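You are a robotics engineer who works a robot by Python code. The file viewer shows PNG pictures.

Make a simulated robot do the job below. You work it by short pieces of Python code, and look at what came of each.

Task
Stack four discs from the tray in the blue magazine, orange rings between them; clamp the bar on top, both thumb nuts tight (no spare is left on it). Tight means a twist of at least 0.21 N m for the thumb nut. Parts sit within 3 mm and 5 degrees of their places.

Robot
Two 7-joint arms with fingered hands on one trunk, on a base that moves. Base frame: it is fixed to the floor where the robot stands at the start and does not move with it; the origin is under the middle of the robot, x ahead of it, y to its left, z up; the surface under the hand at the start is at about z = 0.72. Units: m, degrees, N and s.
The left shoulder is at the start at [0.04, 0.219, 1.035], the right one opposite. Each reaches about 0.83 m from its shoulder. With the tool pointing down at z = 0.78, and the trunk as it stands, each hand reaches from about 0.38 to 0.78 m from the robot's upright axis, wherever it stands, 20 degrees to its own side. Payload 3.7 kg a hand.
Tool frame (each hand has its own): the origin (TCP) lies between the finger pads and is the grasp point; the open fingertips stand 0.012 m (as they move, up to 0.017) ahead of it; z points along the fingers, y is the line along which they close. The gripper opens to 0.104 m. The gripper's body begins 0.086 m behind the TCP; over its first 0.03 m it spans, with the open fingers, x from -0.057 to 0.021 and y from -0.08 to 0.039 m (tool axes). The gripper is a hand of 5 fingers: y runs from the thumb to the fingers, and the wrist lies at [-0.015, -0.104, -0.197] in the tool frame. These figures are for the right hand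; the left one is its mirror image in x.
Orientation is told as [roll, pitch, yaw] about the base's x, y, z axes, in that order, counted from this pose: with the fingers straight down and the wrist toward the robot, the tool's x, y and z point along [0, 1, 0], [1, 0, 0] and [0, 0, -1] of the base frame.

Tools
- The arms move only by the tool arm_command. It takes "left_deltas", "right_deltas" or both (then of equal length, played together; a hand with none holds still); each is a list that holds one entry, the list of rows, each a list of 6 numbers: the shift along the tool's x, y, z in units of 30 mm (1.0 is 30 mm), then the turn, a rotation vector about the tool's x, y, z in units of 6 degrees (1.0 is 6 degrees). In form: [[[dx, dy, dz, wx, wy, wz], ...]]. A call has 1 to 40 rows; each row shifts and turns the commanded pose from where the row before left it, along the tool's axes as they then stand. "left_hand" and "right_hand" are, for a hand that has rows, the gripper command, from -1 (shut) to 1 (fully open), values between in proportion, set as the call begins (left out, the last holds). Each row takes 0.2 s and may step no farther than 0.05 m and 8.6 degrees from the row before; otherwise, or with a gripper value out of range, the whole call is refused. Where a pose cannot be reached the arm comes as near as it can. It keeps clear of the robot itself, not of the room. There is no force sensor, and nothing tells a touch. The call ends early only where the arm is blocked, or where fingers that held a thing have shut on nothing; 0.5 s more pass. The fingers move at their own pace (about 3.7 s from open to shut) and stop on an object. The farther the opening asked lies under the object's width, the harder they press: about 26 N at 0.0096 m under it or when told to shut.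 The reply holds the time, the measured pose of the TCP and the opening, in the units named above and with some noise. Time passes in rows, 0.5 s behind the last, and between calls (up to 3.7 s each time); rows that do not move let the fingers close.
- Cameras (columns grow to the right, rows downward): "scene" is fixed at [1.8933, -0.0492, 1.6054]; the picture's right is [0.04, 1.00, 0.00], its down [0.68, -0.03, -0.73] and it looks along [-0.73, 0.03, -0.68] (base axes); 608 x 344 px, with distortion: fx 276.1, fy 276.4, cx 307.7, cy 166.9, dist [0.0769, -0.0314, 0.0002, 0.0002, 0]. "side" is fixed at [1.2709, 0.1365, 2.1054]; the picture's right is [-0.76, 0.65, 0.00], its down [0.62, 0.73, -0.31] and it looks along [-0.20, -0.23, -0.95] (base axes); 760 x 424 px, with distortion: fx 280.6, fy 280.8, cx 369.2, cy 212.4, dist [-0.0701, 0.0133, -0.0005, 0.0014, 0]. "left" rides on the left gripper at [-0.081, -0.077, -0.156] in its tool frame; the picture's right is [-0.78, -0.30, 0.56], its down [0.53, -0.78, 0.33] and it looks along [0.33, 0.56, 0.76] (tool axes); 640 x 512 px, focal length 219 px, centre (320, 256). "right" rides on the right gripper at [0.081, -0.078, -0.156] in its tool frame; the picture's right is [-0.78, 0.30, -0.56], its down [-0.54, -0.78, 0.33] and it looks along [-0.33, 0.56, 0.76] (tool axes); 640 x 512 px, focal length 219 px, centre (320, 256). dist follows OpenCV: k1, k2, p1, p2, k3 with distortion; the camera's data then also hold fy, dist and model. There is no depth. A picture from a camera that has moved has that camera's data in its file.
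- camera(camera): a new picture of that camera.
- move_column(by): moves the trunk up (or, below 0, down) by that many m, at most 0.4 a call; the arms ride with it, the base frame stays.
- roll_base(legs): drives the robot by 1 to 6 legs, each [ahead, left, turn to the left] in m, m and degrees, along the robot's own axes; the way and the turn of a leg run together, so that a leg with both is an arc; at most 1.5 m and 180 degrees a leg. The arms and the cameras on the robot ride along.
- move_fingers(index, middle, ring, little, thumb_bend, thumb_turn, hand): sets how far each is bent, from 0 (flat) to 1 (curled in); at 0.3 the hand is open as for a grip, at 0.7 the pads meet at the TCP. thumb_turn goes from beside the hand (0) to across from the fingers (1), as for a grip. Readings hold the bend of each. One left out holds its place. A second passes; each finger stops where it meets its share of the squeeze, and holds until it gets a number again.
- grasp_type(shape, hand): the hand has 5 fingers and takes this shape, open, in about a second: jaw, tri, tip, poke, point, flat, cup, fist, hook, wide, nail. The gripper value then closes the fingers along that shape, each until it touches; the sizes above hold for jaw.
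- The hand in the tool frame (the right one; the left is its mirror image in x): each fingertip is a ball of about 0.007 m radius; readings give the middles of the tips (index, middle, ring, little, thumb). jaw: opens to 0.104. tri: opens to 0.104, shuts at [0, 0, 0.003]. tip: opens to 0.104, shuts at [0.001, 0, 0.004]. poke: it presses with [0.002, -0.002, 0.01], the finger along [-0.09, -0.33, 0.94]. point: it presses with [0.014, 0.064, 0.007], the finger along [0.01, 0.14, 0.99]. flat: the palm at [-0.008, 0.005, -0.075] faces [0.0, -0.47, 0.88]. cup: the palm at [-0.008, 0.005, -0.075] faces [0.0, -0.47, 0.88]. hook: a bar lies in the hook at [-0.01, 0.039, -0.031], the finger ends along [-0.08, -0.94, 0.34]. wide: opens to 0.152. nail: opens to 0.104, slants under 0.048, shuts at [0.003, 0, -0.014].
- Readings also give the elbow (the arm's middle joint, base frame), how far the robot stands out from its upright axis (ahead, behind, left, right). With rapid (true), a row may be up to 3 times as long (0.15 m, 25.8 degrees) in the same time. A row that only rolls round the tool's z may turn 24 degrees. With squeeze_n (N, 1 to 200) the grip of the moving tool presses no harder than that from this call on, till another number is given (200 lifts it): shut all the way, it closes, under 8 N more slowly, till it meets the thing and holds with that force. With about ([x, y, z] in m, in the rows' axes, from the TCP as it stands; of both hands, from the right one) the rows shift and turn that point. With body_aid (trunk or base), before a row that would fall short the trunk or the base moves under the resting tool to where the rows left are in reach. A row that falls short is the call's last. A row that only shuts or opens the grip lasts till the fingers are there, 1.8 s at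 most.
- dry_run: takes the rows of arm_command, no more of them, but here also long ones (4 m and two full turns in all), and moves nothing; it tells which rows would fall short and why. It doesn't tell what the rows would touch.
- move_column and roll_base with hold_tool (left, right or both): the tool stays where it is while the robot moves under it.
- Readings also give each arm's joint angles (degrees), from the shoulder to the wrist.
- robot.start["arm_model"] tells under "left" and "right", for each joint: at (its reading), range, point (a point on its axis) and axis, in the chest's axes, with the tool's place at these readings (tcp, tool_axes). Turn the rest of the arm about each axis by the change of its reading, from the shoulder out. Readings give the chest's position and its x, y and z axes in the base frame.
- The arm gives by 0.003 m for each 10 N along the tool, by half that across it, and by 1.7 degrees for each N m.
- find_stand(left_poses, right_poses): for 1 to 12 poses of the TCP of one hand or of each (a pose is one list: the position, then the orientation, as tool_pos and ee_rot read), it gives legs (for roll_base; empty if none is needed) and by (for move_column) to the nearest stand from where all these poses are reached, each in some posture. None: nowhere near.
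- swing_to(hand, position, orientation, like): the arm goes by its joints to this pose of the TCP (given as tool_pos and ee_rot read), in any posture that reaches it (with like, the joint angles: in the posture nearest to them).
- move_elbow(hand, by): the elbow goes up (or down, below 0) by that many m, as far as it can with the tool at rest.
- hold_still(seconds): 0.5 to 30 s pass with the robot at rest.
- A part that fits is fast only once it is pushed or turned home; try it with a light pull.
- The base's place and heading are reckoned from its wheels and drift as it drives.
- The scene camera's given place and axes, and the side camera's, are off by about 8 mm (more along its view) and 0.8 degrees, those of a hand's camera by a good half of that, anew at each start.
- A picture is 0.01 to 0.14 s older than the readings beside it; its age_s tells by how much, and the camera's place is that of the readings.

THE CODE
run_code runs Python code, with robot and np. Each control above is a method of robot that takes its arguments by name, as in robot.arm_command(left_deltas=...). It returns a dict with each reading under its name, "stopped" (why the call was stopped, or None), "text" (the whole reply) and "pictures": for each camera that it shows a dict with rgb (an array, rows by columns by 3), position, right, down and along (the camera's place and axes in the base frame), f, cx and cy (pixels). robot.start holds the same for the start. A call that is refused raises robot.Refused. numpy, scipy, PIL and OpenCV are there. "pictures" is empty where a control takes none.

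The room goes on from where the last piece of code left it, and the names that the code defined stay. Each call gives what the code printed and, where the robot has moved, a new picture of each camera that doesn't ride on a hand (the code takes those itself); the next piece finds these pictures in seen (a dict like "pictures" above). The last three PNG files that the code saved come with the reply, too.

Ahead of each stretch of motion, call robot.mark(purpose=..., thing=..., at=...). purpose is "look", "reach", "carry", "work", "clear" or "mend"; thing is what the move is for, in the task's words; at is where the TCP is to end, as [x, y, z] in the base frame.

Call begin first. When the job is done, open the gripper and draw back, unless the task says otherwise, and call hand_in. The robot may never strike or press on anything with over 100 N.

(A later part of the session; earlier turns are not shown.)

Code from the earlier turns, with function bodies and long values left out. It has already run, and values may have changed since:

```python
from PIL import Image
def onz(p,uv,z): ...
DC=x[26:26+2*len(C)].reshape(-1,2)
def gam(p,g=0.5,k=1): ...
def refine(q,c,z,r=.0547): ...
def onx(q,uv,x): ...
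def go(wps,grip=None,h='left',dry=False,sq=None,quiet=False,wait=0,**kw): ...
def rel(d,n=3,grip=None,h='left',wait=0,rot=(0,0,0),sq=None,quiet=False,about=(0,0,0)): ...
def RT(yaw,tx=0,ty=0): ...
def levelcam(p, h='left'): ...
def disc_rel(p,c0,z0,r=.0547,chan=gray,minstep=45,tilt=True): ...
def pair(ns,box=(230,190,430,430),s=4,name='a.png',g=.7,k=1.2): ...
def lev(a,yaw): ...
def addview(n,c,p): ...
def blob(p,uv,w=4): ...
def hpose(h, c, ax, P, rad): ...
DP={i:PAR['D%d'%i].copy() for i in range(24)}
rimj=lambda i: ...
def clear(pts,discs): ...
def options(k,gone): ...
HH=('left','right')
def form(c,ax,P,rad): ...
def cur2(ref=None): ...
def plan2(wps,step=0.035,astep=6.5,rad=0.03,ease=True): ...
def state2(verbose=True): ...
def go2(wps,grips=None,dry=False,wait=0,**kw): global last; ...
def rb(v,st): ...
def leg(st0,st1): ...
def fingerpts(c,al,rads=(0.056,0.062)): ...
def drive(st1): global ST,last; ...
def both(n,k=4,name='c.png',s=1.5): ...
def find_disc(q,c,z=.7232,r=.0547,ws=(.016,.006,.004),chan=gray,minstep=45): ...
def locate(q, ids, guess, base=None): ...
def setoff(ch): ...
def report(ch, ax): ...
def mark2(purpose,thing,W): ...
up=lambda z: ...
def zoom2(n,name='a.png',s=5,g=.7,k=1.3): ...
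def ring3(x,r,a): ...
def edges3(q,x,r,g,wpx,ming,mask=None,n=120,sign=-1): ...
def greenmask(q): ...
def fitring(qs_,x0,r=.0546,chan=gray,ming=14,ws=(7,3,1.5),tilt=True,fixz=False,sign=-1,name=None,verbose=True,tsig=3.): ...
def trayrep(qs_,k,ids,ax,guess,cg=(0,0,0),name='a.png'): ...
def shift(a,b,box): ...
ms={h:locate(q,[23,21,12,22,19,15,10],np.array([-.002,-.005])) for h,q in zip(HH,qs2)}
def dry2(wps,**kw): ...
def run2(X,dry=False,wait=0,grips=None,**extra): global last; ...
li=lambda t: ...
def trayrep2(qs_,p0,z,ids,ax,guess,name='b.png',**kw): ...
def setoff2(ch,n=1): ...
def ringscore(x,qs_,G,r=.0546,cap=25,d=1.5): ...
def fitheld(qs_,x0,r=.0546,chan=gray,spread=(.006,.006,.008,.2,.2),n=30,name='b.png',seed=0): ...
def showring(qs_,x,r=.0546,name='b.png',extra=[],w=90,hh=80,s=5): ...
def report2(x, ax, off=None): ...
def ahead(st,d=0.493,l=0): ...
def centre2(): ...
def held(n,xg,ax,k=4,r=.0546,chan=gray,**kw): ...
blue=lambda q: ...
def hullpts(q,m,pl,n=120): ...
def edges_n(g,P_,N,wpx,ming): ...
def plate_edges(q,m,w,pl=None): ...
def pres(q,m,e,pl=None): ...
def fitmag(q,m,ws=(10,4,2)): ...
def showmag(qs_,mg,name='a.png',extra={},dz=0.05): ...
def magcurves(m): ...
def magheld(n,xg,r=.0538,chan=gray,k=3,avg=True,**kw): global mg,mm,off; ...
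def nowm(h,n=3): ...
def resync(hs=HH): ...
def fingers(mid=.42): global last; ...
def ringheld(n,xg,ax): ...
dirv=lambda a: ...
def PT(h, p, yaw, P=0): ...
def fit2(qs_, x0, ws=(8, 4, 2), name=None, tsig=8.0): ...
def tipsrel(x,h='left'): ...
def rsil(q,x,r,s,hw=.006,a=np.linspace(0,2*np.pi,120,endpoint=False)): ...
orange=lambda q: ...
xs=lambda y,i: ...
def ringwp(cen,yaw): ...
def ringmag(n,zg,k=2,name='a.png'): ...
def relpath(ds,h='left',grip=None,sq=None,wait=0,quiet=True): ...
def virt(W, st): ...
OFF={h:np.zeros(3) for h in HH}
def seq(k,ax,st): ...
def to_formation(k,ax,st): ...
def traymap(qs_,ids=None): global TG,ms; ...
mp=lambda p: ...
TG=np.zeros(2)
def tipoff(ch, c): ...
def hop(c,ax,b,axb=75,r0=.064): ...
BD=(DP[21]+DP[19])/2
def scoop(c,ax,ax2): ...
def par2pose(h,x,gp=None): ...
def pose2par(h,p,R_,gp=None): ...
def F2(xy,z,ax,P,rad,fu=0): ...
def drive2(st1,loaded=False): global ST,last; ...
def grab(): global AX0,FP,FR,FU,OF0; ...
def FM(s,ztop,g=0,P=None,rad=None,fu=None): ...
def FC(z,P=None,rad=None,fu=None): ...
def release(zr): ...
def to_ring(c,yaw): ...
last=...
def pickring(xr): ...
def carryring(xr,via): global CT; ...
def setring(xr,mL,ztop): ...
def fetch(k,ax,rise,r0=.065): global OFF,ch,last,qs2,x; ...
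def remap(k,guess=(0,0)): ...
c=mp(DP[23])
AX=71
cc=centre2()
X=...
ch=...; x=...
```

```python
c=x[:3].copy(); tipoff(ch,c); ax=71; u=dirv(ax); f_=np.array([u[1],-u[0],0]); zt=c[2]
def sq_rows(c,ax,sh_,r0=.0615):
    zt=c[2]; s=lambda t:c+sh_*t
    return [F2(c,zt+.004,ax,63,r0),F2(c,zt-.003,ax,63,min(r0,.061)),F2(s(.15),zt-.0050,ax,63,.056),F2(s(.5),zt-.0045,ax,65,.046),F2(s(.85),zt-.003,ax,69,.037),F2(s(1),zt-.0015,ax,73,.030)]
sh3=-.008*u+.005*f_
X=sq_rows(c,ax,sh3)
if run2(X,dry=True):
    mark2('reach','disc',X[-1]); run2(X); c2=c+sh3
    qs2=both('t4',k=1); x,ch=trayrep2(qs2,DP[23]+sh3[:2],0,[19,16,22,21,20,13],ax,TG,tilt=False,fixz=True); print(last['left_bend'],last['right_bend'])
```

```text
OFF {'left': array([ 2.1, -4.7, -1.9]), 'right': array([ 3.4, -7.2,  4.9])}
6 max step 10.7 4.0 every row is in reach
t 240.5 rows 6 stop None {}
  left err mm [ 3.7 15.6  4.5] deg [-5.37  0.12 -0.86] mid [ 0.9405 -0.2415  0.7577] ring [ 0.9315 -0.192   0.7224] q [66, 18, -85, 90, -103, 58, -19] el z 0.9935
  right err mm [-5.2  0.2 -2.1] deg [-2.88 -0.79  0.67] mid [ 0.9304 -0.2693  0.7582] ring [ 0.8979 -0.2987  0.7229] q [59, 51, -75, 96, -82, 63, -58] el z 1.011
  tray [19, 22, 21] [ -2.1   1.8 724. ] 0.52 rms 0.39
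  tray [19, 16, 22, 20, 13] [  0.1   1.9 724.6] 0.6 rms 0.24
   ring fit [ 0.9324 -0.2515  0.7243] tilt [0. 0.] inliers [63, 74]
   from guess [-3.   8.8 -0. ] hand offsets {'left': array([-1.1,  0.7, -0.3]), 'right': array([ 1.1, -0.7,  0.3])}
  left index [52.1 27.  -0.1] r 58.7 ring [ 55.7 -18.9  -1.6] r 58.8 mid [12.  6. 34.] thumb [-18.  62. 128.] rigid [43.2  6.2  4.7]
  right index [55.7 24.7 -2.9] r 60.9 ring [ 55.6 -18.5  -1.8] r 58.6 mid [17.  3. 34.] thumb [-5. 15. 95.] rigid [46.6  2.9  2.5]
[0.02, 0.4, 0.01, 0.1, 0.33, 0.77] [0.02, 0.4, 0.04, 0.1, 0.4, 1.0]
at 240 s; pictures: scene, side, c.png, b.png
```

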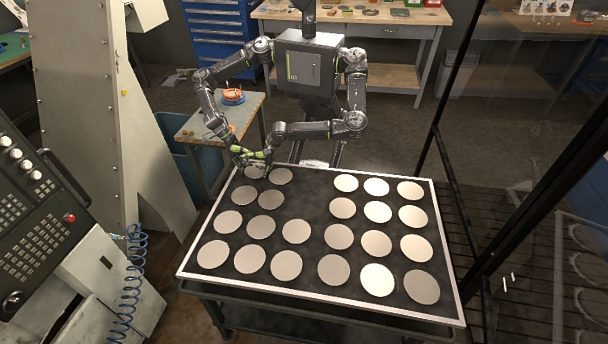

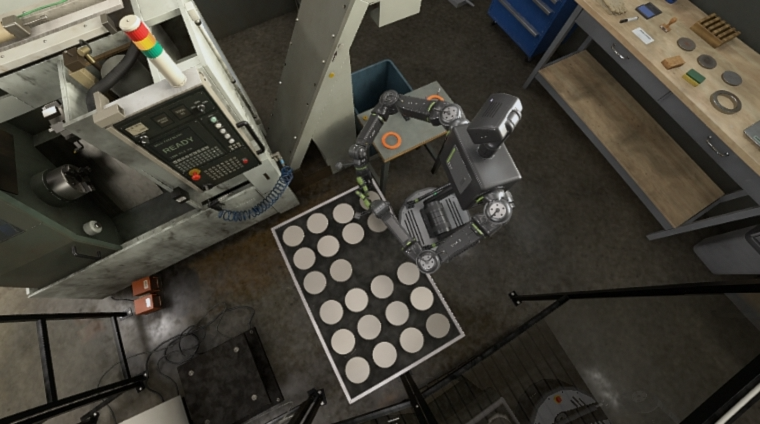

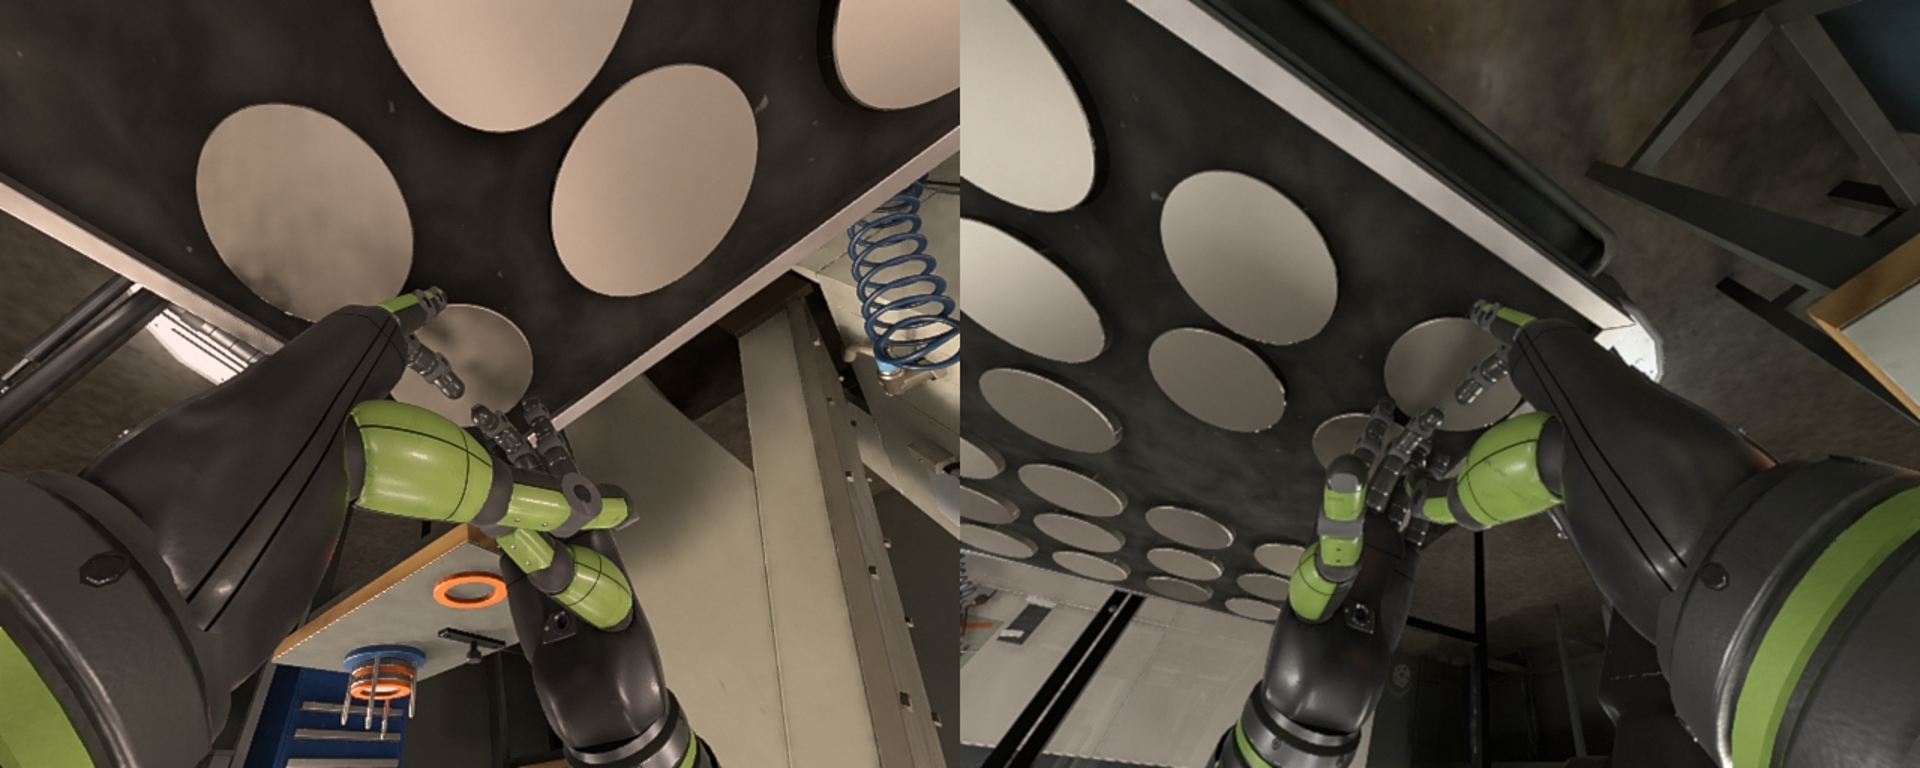

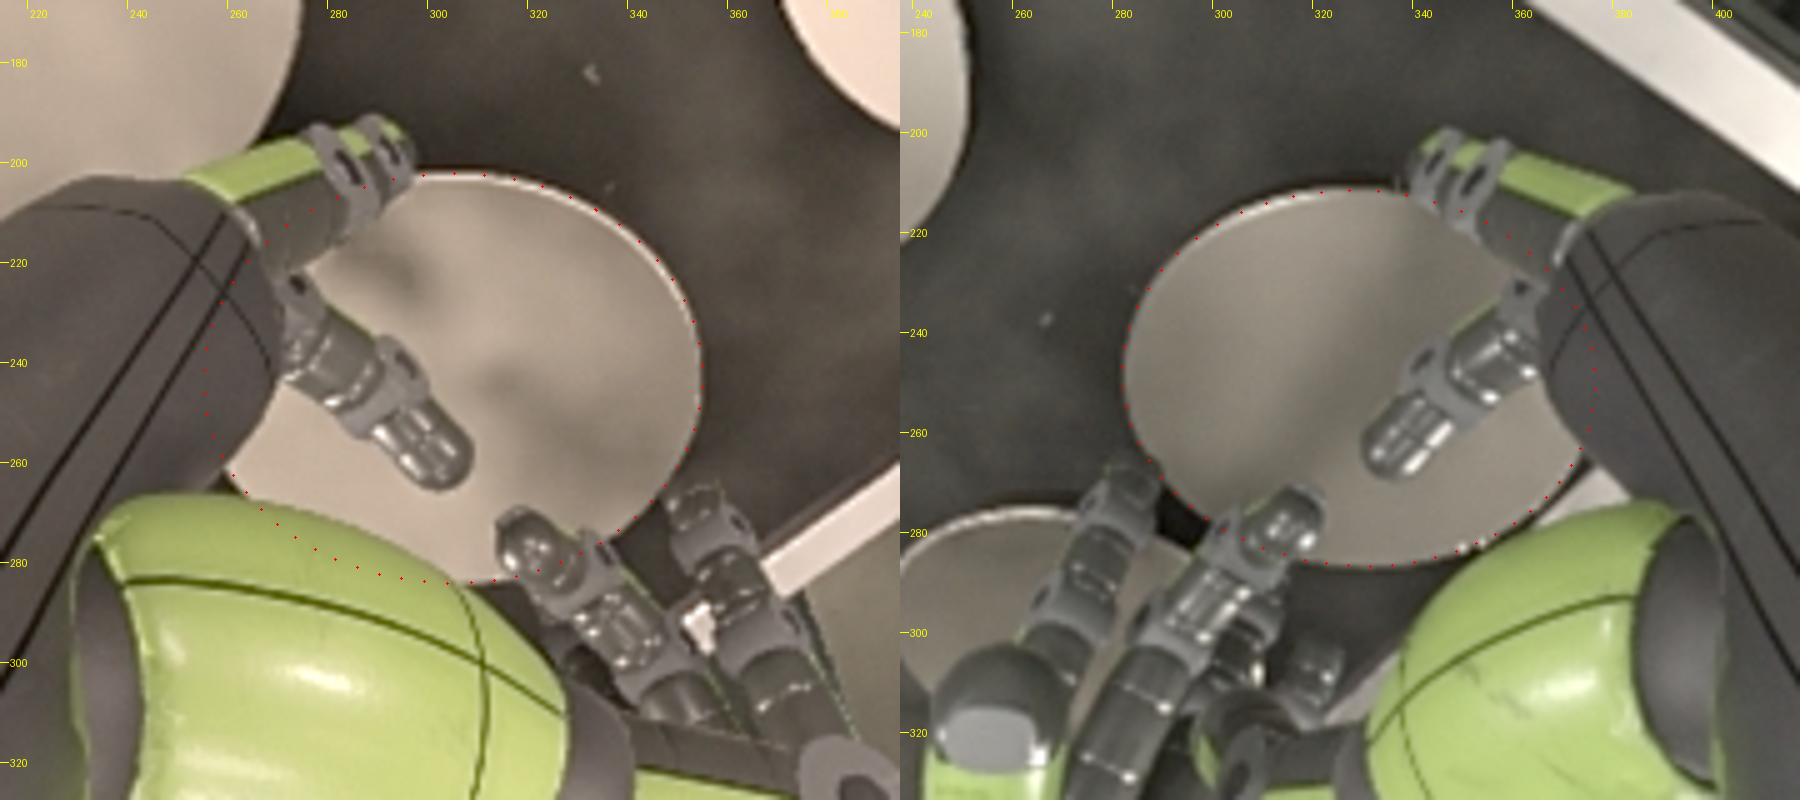

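```python
c2=c-.0055*u+.003*f_; B1=mp(BD)
def hop2(c,ax,b,axb=75,rad=.028):
    zt=c[2]; li=lambda t:c[:2]+(b[:2]-c[:2])*t; la=lambda t:ax+(axb-ax)*t
    return [F2(c,zt+.001,ax,79,rad+.001),F2(c,zt+.009,ax,85,rad),F2(c,zt+.021,ax,91,rad),F2(li(.12),zt+.031,la(.12),96,rad),F2(li(.42),zt+.032,la(.42),98,rad),F2(li(.72),zt+.031,la(.72),98,rad),F2(b,zt+.025,axb,98,rad),
       F2(b,zt+.013,axb,96,.035),F2(b,zt+.007,axb,95,.049),F2(b,zt+.006,axb,91,.063),F2(b,zt+.008,axb,84,.071),F2(b,zt+.008,axb,77,.071),F2(b,zt+.008,axb,70,.071)]
X=hop2(c2,ax,B1)
if run2(X,dry=True):
    mark2('carry','disc',X[7]); run2(X); qs2=both('t5',k=2); print(last['left_bend'],last['right_bend'])
```

```text
13 max step 48.0 7.0 every row is in reach
t 243.6 rows 13 stop None {}
  left err mm [ 0.2  5.6 -1. ] deg [ 0.19 -0.34  0.16] mid [ 1.0553 -0.1113  0.7589] ring [ 1.0426 -0.0788  0.7288] q [62, 40, -77, 91, -90, 58, -40] el z 1.0057
  right err mm [ 2.   6.6 -3.1] deg [ 0.09 -0.21  0.49] mid [ 1.0374 -0.192   0.7645] ring [ 1.0162 -0.2104  0.7366] q [69, 28, -82, 76, -79, 64, -58] el z 1.0173
[0.08, 0.4, 0.11, 0.1, 0.33, 0.74] [0.01, 0.4, 0.15, 0.1, 0.4, 1.0]
at 244 s; pictures: scene, side, c.png
```

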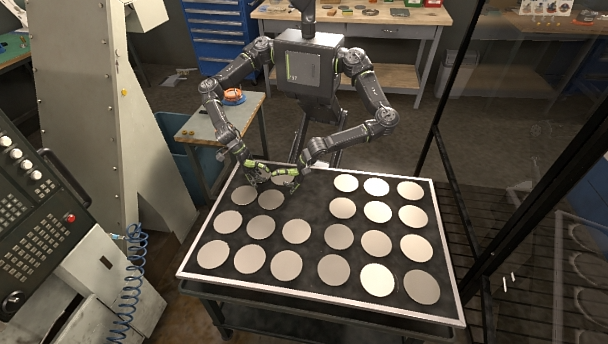

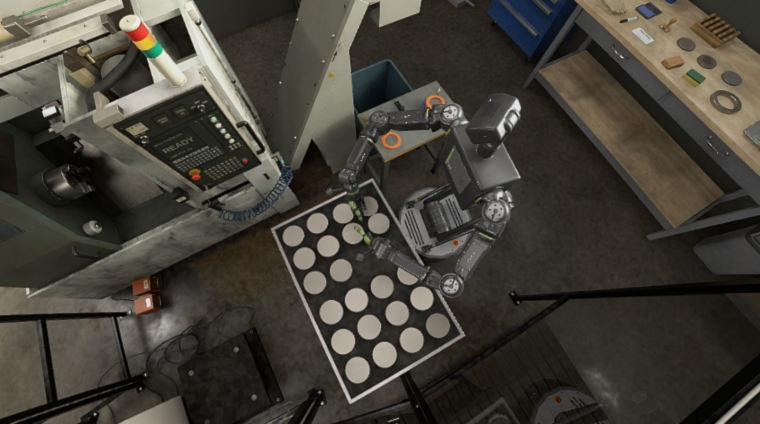

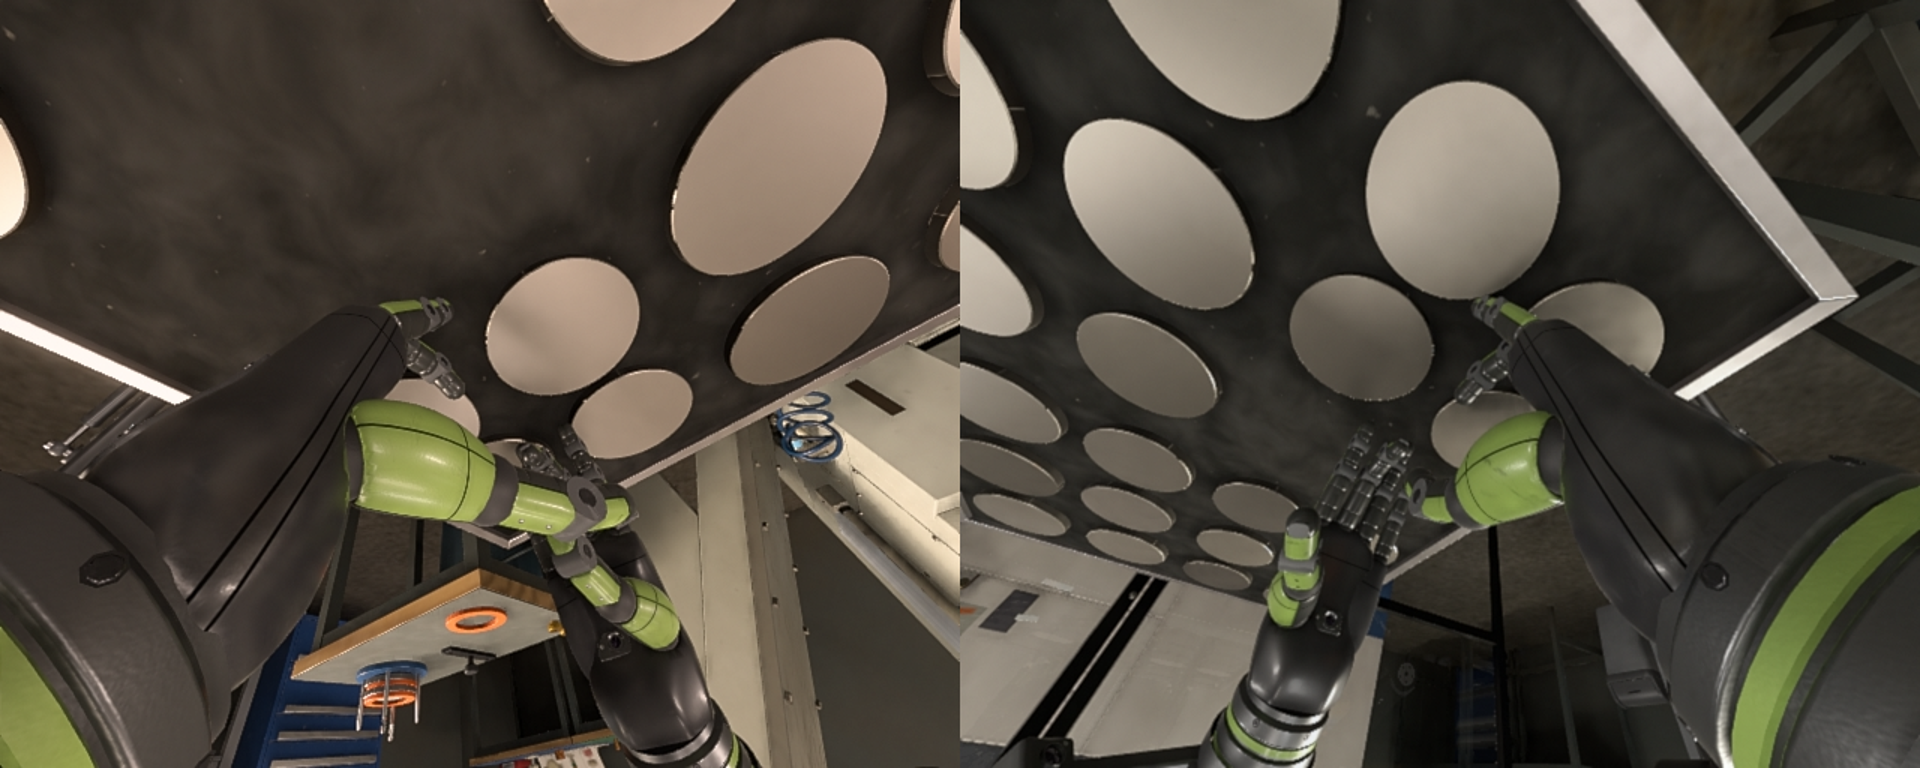

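```python
print(last['text'])
crop_=seen['side']['rgb'][170:300,300:440]; Image.fromarray(crop_).resize((980,910),Image.BICUBIC).save('a.png')
```

```text
time: 243.6
left_tool_pos: [1.0632, -0.1275, 0.8025]
left_ee_rot: [-1.0, 70.3, 74.4]
left_gripper_width: 0.1285
left_shape: fingers
left_bend: [0.08, 0.4, 0.11, 0.1, 0.33, 0.74]
left_fingertips: [[-0.0097, 0.0873, -0.0147], [0.0115, 0.0466, 0.0046], [0.0322, 0.0844, -0.0118], [0.0502, 0.0718, -0.0295], [-0.0429, -0.0523, -0.0041]]
left_joint angles: [62.1, 40.2, -77.0, 90.7, -90.5, 57.6, -40.5]
left_elbow: [0.9719, 0.2953, 1.0057]
right_tool_pos: [1.051, -0.1851, 0.8088]
right_ee_rot: [-1.5, 70.1, -106.4]
right_gripper_width: 0.1026
right_shape: fingers
right_bend: [0.01, 0.4, 0.15, 0.1, 0.4, 1.0]
right_fingertips: [[0.0108, 0.0944, -0.0218], [-0.011, 0.0461, 0.0039], [-0.0265, 0.0804, -0.0084], [-0.0499, 0.0711, -0.0301], [0.001, -0.0197, 0.0032]]
right_joint angles: [68.9, 28.5, -82.2, 75.6, -79.1, 63.7, -58.5]
right_elbow: [0.7246, -0.4274, 1.0173]
left joints allow a turn about the tool's z of: [230.0, -130.0]
right joints allow a turn about the tool's z of: [60.0, -70.0]
trunk travel left (down, up): [-0.355, 0.116]
robot x, y, heading: [0.571, 0.0145, -22.2]
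stands out: [0.578, 0.37, 0.482, 0.424]
chest position: [0.5735, 0.0147, 1.1186]
chest axes: [[0.9262, -0.3771, -0.0026], [0.3771, 0.9262, -0.0003], [0.0025, -0.0007, 1.0]]
at 244 s; pictures: a.png
```

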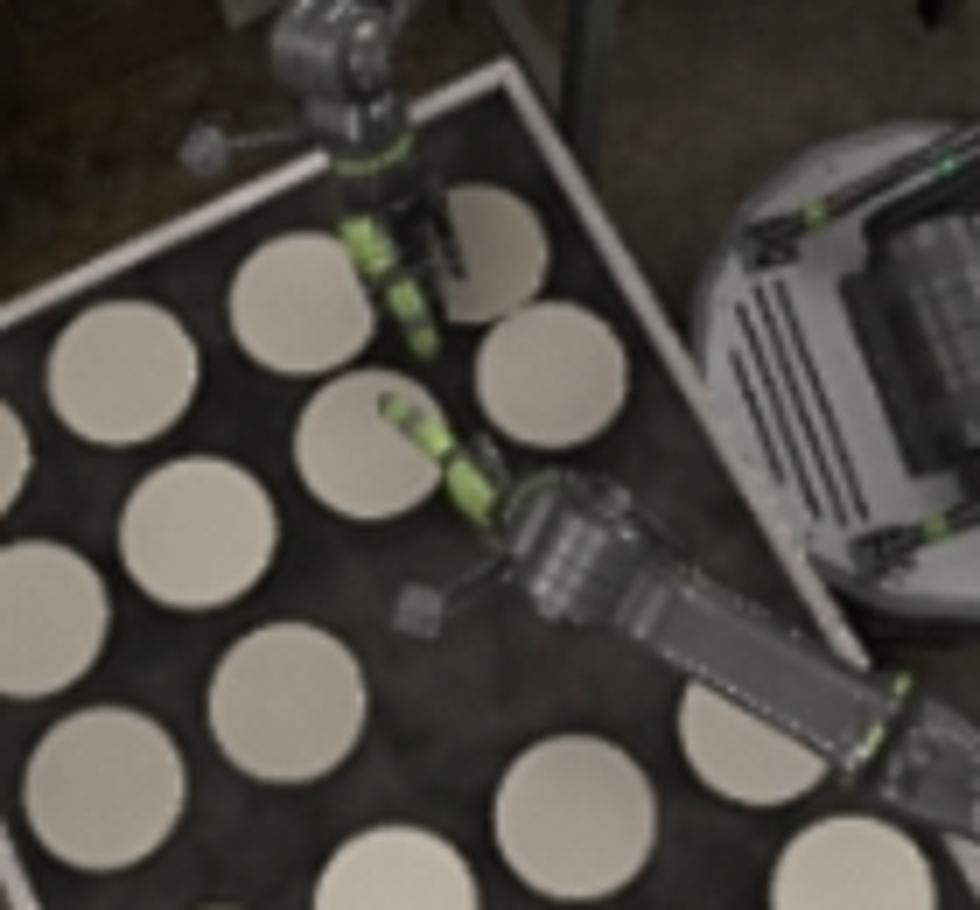

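```python
qs2=both('t5',k=3,name=None)
traymap(qs2,[19,16,22,20,13]); traymap(qs2,[19,16,22,20,13])
qR=qs2[1]; qL=qs2[0]
print('R guess', onz(qR,(425,222),.7236) if True else None)
for k,g in ((23,(0.955,-0.243)),(21,DP[21]),(22,DP[22]),(19,DP[19])):
    for h,q in zip(HH,qs2):
        try:
            cc_,n_,uv_=find_disc(q,np.array(g),ws=(.015,.008,.004)); print(k,h,cc_,n_, 'map',ms[h](DP[k]))
        except Exception as e: print(k,h,e)
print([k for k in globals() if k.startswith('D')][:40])
im=np.hstack([gam(qL['rgb'][200:380,220:460]) if False else qL['rgb'][200:380,220:460],qR['rgb'][150:330,280:520]]); Image.fromarray((255*(im/255.)**.6).astype(np.uint8)).resize((1920,720),Image.BICUBIC).save('a.png')
```

```text
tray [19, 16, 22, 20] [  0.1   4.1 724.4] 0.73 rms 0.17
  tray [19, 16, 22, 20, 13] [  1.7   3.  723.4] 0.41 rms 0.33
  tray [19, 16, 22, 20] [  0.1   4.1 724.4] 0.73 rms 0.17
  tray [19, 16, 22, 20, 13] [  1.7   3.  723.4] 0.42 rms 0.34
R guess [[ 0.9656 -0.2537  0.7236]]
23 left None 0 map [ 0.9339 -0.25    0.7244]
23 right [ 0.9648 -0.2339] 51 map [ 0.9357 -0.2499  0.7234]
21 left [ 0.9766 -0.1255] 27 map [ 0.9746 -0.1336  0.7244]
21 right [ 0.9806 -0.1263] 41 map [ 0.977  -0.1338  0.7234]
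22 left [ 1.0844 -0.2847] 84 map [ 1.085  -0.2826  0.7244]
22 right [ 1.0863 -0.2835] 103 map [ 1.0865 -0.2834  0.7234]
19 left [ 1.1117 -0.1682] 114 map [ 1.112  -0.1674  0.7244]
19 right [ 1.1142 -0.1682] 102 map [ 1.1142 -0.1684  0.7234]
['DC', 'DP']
at 244 s; pictures: a.png
```

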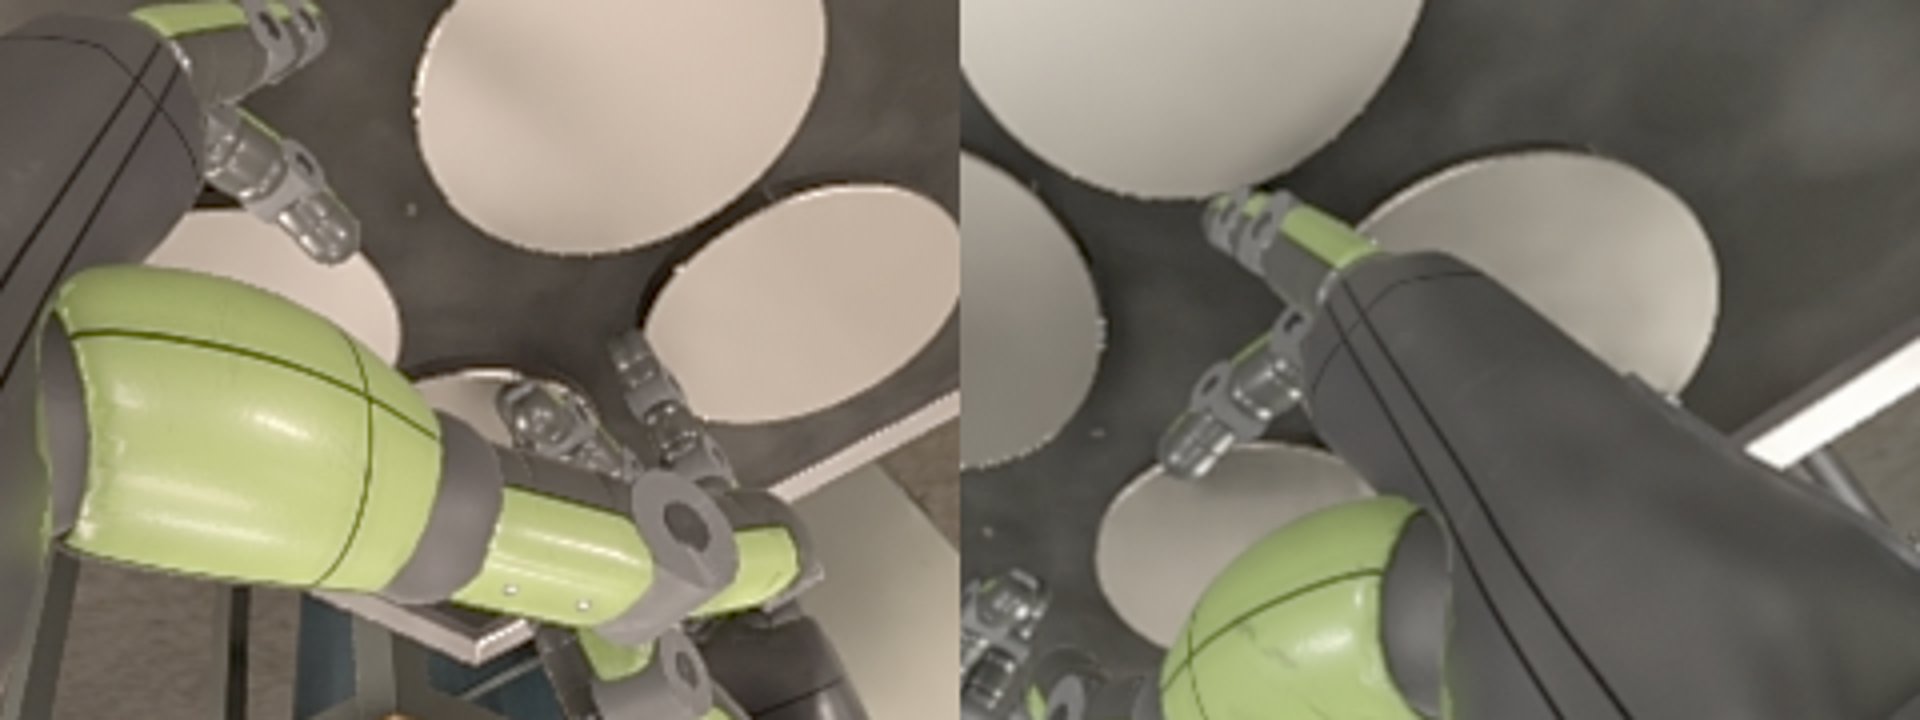

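```python
print({k:np.round(DC[k],3) for k in (19,21,22,23)} if isinstance(DC,dict) else np.round(np.array(DC)[[19,21,22,23]],3))
DP[23]=DP[23]+np.array([0.9648-0.9357,-0.2339+0.2499]); DP[21]=DP[21]+np.array([0.003,0.0078])
IDS=[19,16,22,20,13]; ax=76.5
c=mp(DP[19]); mark2('mend','disc',F2(c,c[2]+.01,ax,63,.063))
fingers(.40)
tipoff({h:ms[h](DP[19]) for h in HH},c)
X=plan2([F2(c,c[2]+.013,ax,63,(.064,.0595))],step=.03)
if run2(X,dry=True):
    run2(X); qs2=both('t2',k=2); traymap(qs2); x,ch=trayrep2(qs2,DP[19],0,IDS,ax,TG,tilt=False,fixz=True)
```

```text
[[ 1.117 -0.18 ]
 [ 0.98  -0.144]
 [ 1.084 -0.306]
 [ 0.946 -0.274]]
  left [[-0.0096, 0.0855, -0.0124], [0.0115, 0.0466, 0.0046], [0.0314, 0.0867, -0.0136], [0.0502, 0.0718, -0.0295], [-0.0429, -0.0523, -0.0041]] [0.09, 0.4, 0.1, 0.1, 0.33, 0.74]
  right [[0.0094, 0.0857, -0.0129], [-0.011, 0.0461, 0.0039], [-0.031, 0.0869, -0.0133], [-0.0499, 0.0711, -0.0301], [0.001, -0.0197, 0.0032]] [0.09, 0.4, 0.1, 0.1, 0.41, 1.0]
  OFF {'left': array([-0.5, -4.3,  2.7]), 'right': array([ 0.7, -8.2,  2.4])}
4 max step 24.2 2.4 every row is in reach
t 247.7 rows 4 stop None {}
  left err mm [-3.1  4.4 -0.2] deg [ 0.24 -0.23  0.  ] mid [ 1.1154 -0.1383  0.7656] ring [ 1.104  -0.1004  0.7379] q [69, 29, -78, 72, -90, 66, -43] el z 1.021
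  right err mm [ 0.8  6.9 -1.3] deg [ 0.2  -0.4   0.11] mid [ 1.108  -0.1947  0.7651] ring [ 1.0807 -0.223   0.7365] q [74, 11, -83, 48, -79, 71, -68] el z 1.04
  tray [19, 16, 22, 20, 13] [ -1.3   2.9 723.6] 0.57 rms 0.25
  tray [19, 16, 22, 20, 13] [  0.8   3.6 723.9] 0.46 rms 0.21
  tray [19, 16, 22, 20, 13] [ -1.3   2.9 723.6] 0.56 rms 0.25
  tray [19, 16, 22, 20, 13] [  0.8   3.6 723.9] 0.46 rms 0.21
   ring fit [ 1.1121 -0.1684  0.7238] tilt [0. 0.] inliers [91, 98]
   from guess [-0.1 -0.1  0. ] hand offsets {'left': array([-1.1, -0.4, -0.1]), 'right': array([1.1, 0.4, 0.1])}
  left index [63.4 18.2 14.9] r 66.0 ring [ 64.9 -22.8  14.3] r 68.8 mid [31. -3. 42.] thumb [ -6.  51. 134.] rigid [64.2 -1.8 15.5]
  right index [59.3 21.1 14.3] r 62.9 ring [ 61.1 -18.8  12.6] r 63.9 mid [27.  1. 41.] thumb [ -2.  13. 100.] rigid [60.2  1.6 13.9]
at 248 s; pictures: scene, side, c.png, b.png
```

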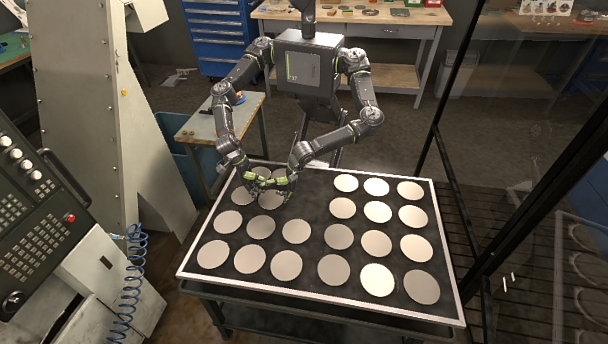

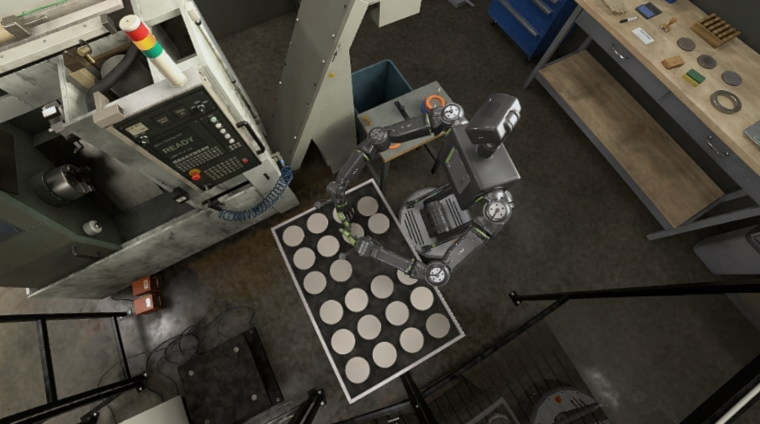

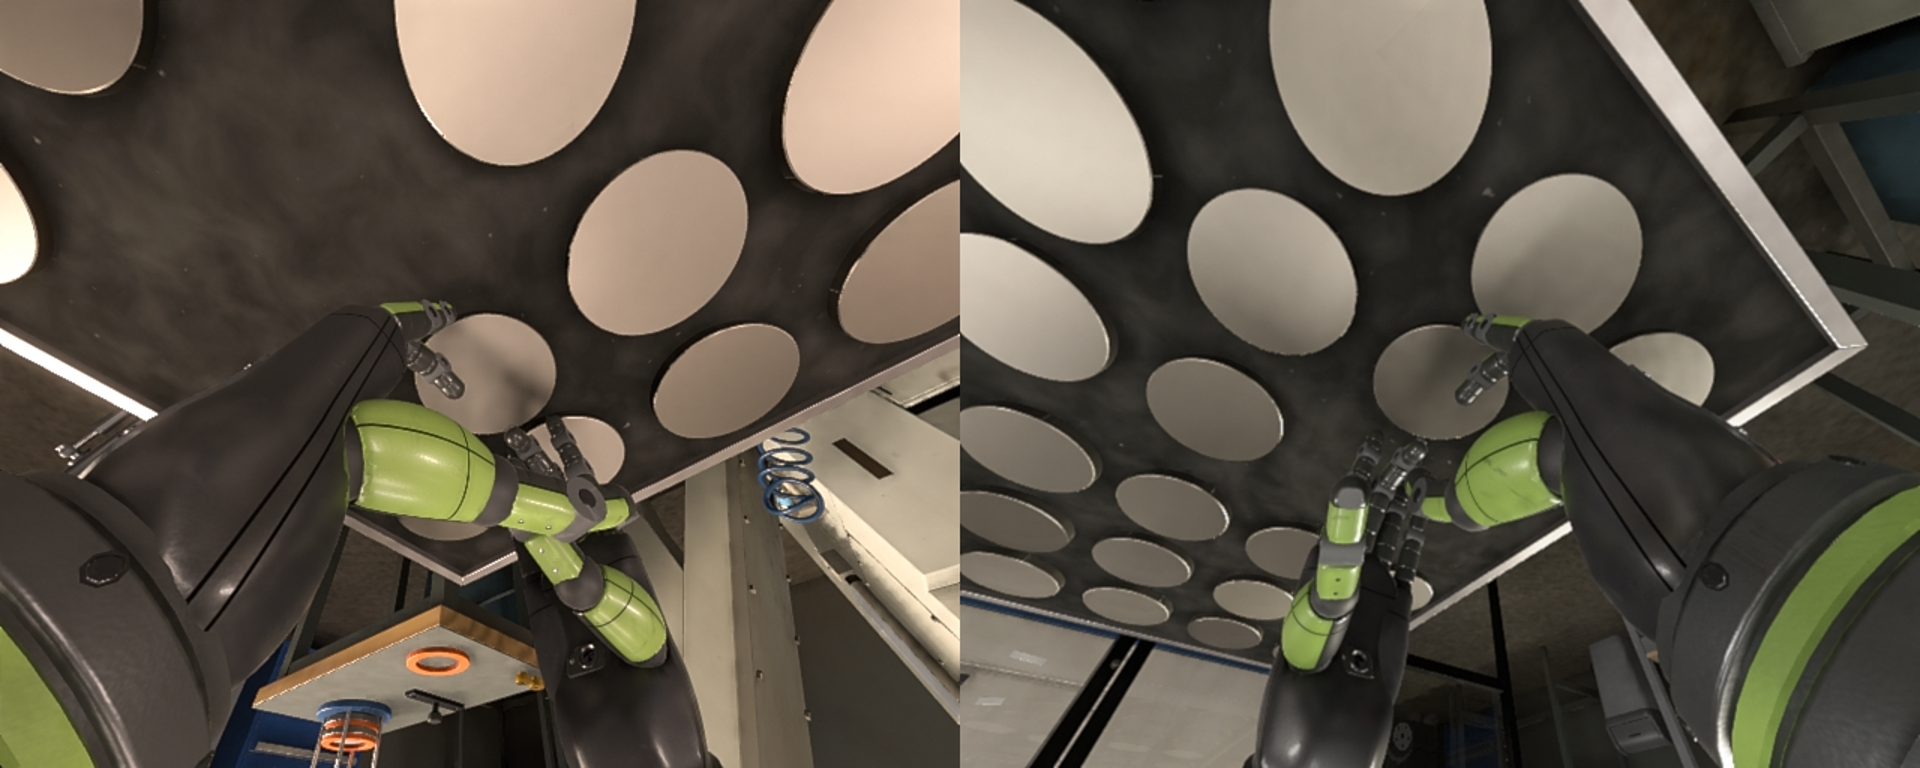

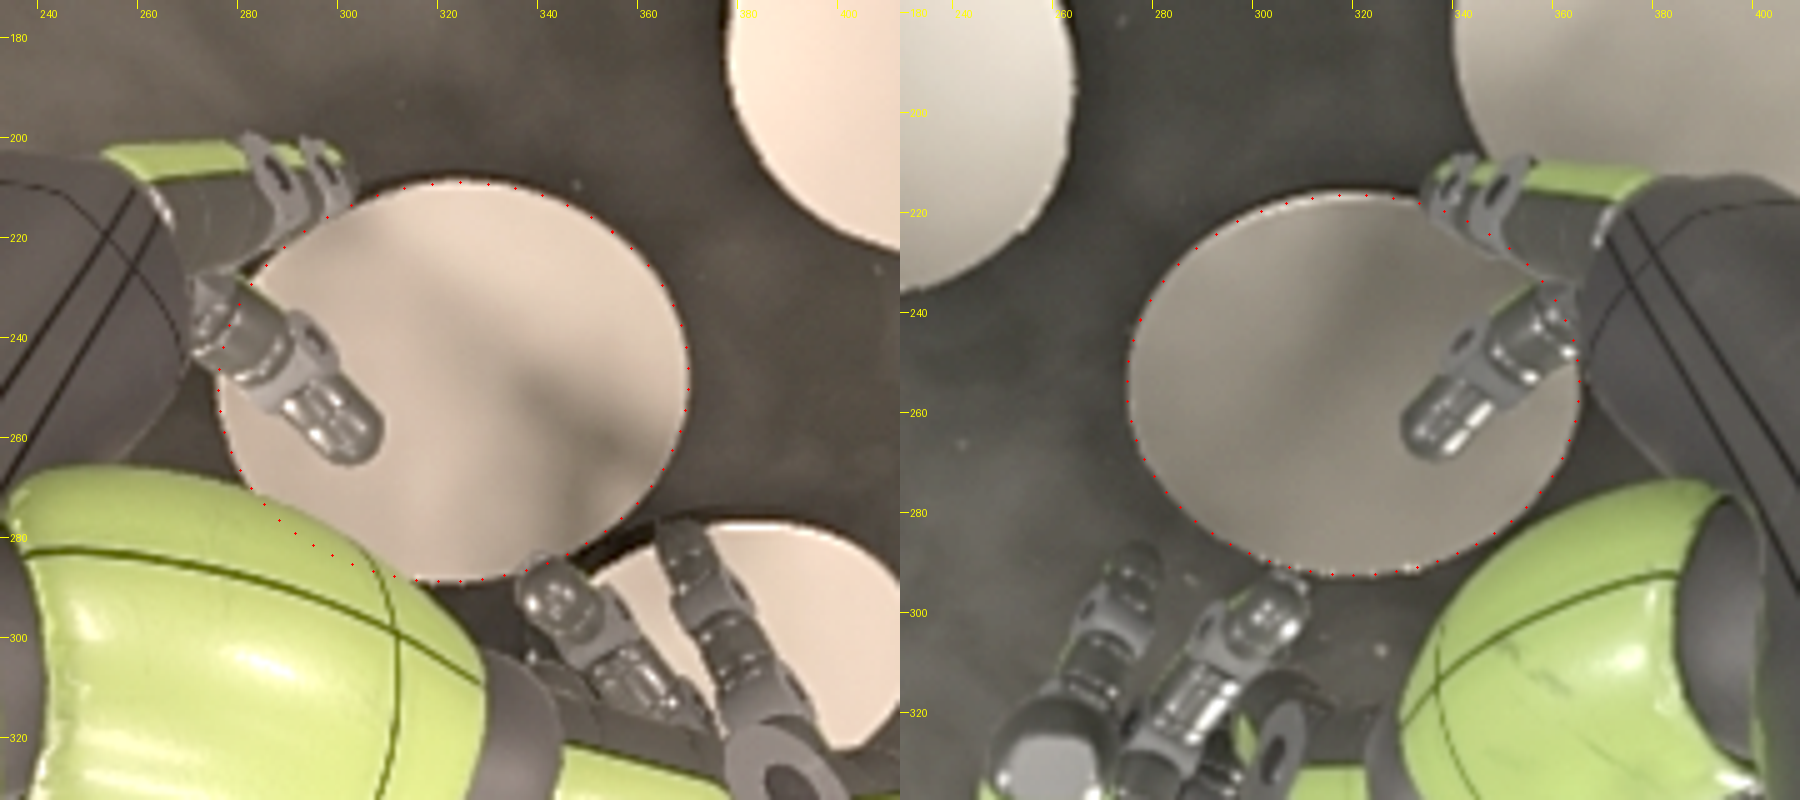

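```python
c=x[:3].copy(); tipoff(ch,c); u=dirv(ax); f_=np.array([u[1],-u[0],0])
def sq_rows(c,ax,sh_,r0):
    zt=c[2]; s=lambda t:c+sh_*t
    return [F2(c,zt+.004,ax,63,r0),F2(c,zt-.003,ax,63,np.minimum(r0,.061)),F2(s(.15),zt-.0055,ax,63,.056),F2(s(.5),zt-.0055,ax,64,.047),F2(s(.85),zt-.0055,ax,66,.039),F2(s(1),zt-.006,ax,69,.033)]
sh3=.002*u
X=sq_rows(c,ax,sh3,np.array([.063,.0595]))
if run2(X,dry=True):
    mark2('reach','disc',X[-1]); run2(X); c2=c+sh3
    qs2=both('t4',k=1); x,ch=trayrep2(qs2,DP[19]+sh3[:2]*2,0,[16,22,20,13],ax,TG,tilt=False,fixz=True); print(last['left_bend'],last['right_bend'])
```

```text
OFF {'left': array([ 2.7, -4.5,  1.2]), 'right': array([ 0.7, -6.8,  2. ])}
6 max step 10.9 3.0 every row is in reach
t 249.4 rows 6 stop None {}
  left err mm [ 3.  11.7  4.6] deg [-2.73 -0.07 -0.1 ] mid [ 1.1182 -0.1547  0.7538] ring [ 1.1074 -0.1109  0.7207] q [67, 26, -76, 67, -88, 64, -48] el z 1.0077
  right err mm [-1.5 -3.3  3.5] deg [-3.37 -0.52  0.27] mid [ 1.1099 -0.1818  0.7546] ring [ 1.0809 -0.2166  0.72  ] q [72, 9, -82, 44, -78, 70, -71] el z 1.0257
  tray [16, 22, 20, 13] [ -0.    2.3 722.4] 0.58 rms 0.26
  tray [16, 22, 20, 13] [  1.6   2.4 723.7] 0.42 rms 0.23
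   ring fit [ 1.1131 -0.1695  0.723 ] tilt [0. 0.] inliers [63, 76]
   from guess [-1.  -4.1  0. ] hand offsets {'left': array([-0.9, -0.2, -0.6]), 'right': array([0.9, 0.2, 0.6])}
  left index [56.9 25.4 -0.5] r 62.3 ring [ 56.1 -18.3  -1.7] r 59.0 mid [16.  2. 31.] thumb [-16.  57. 125.] rigid [48.1  3.4  3.3]
  right index [55.6 20.  -2.2] r 59.0 ring [ 53.8 -21.1  -3.7] r 57.8 mid [13. -1. 31.] thumb [-13.  11.  91.] rigid [44.9 -0.7  2.3]
[0.03, 0.4, 0.04, 0.1, 0.33, 0.77] [0.01, 0.4, 0.03, 0.1, 0.39, 1.0]
at 249 s; pictures: scene, side, c.png, b.png
```

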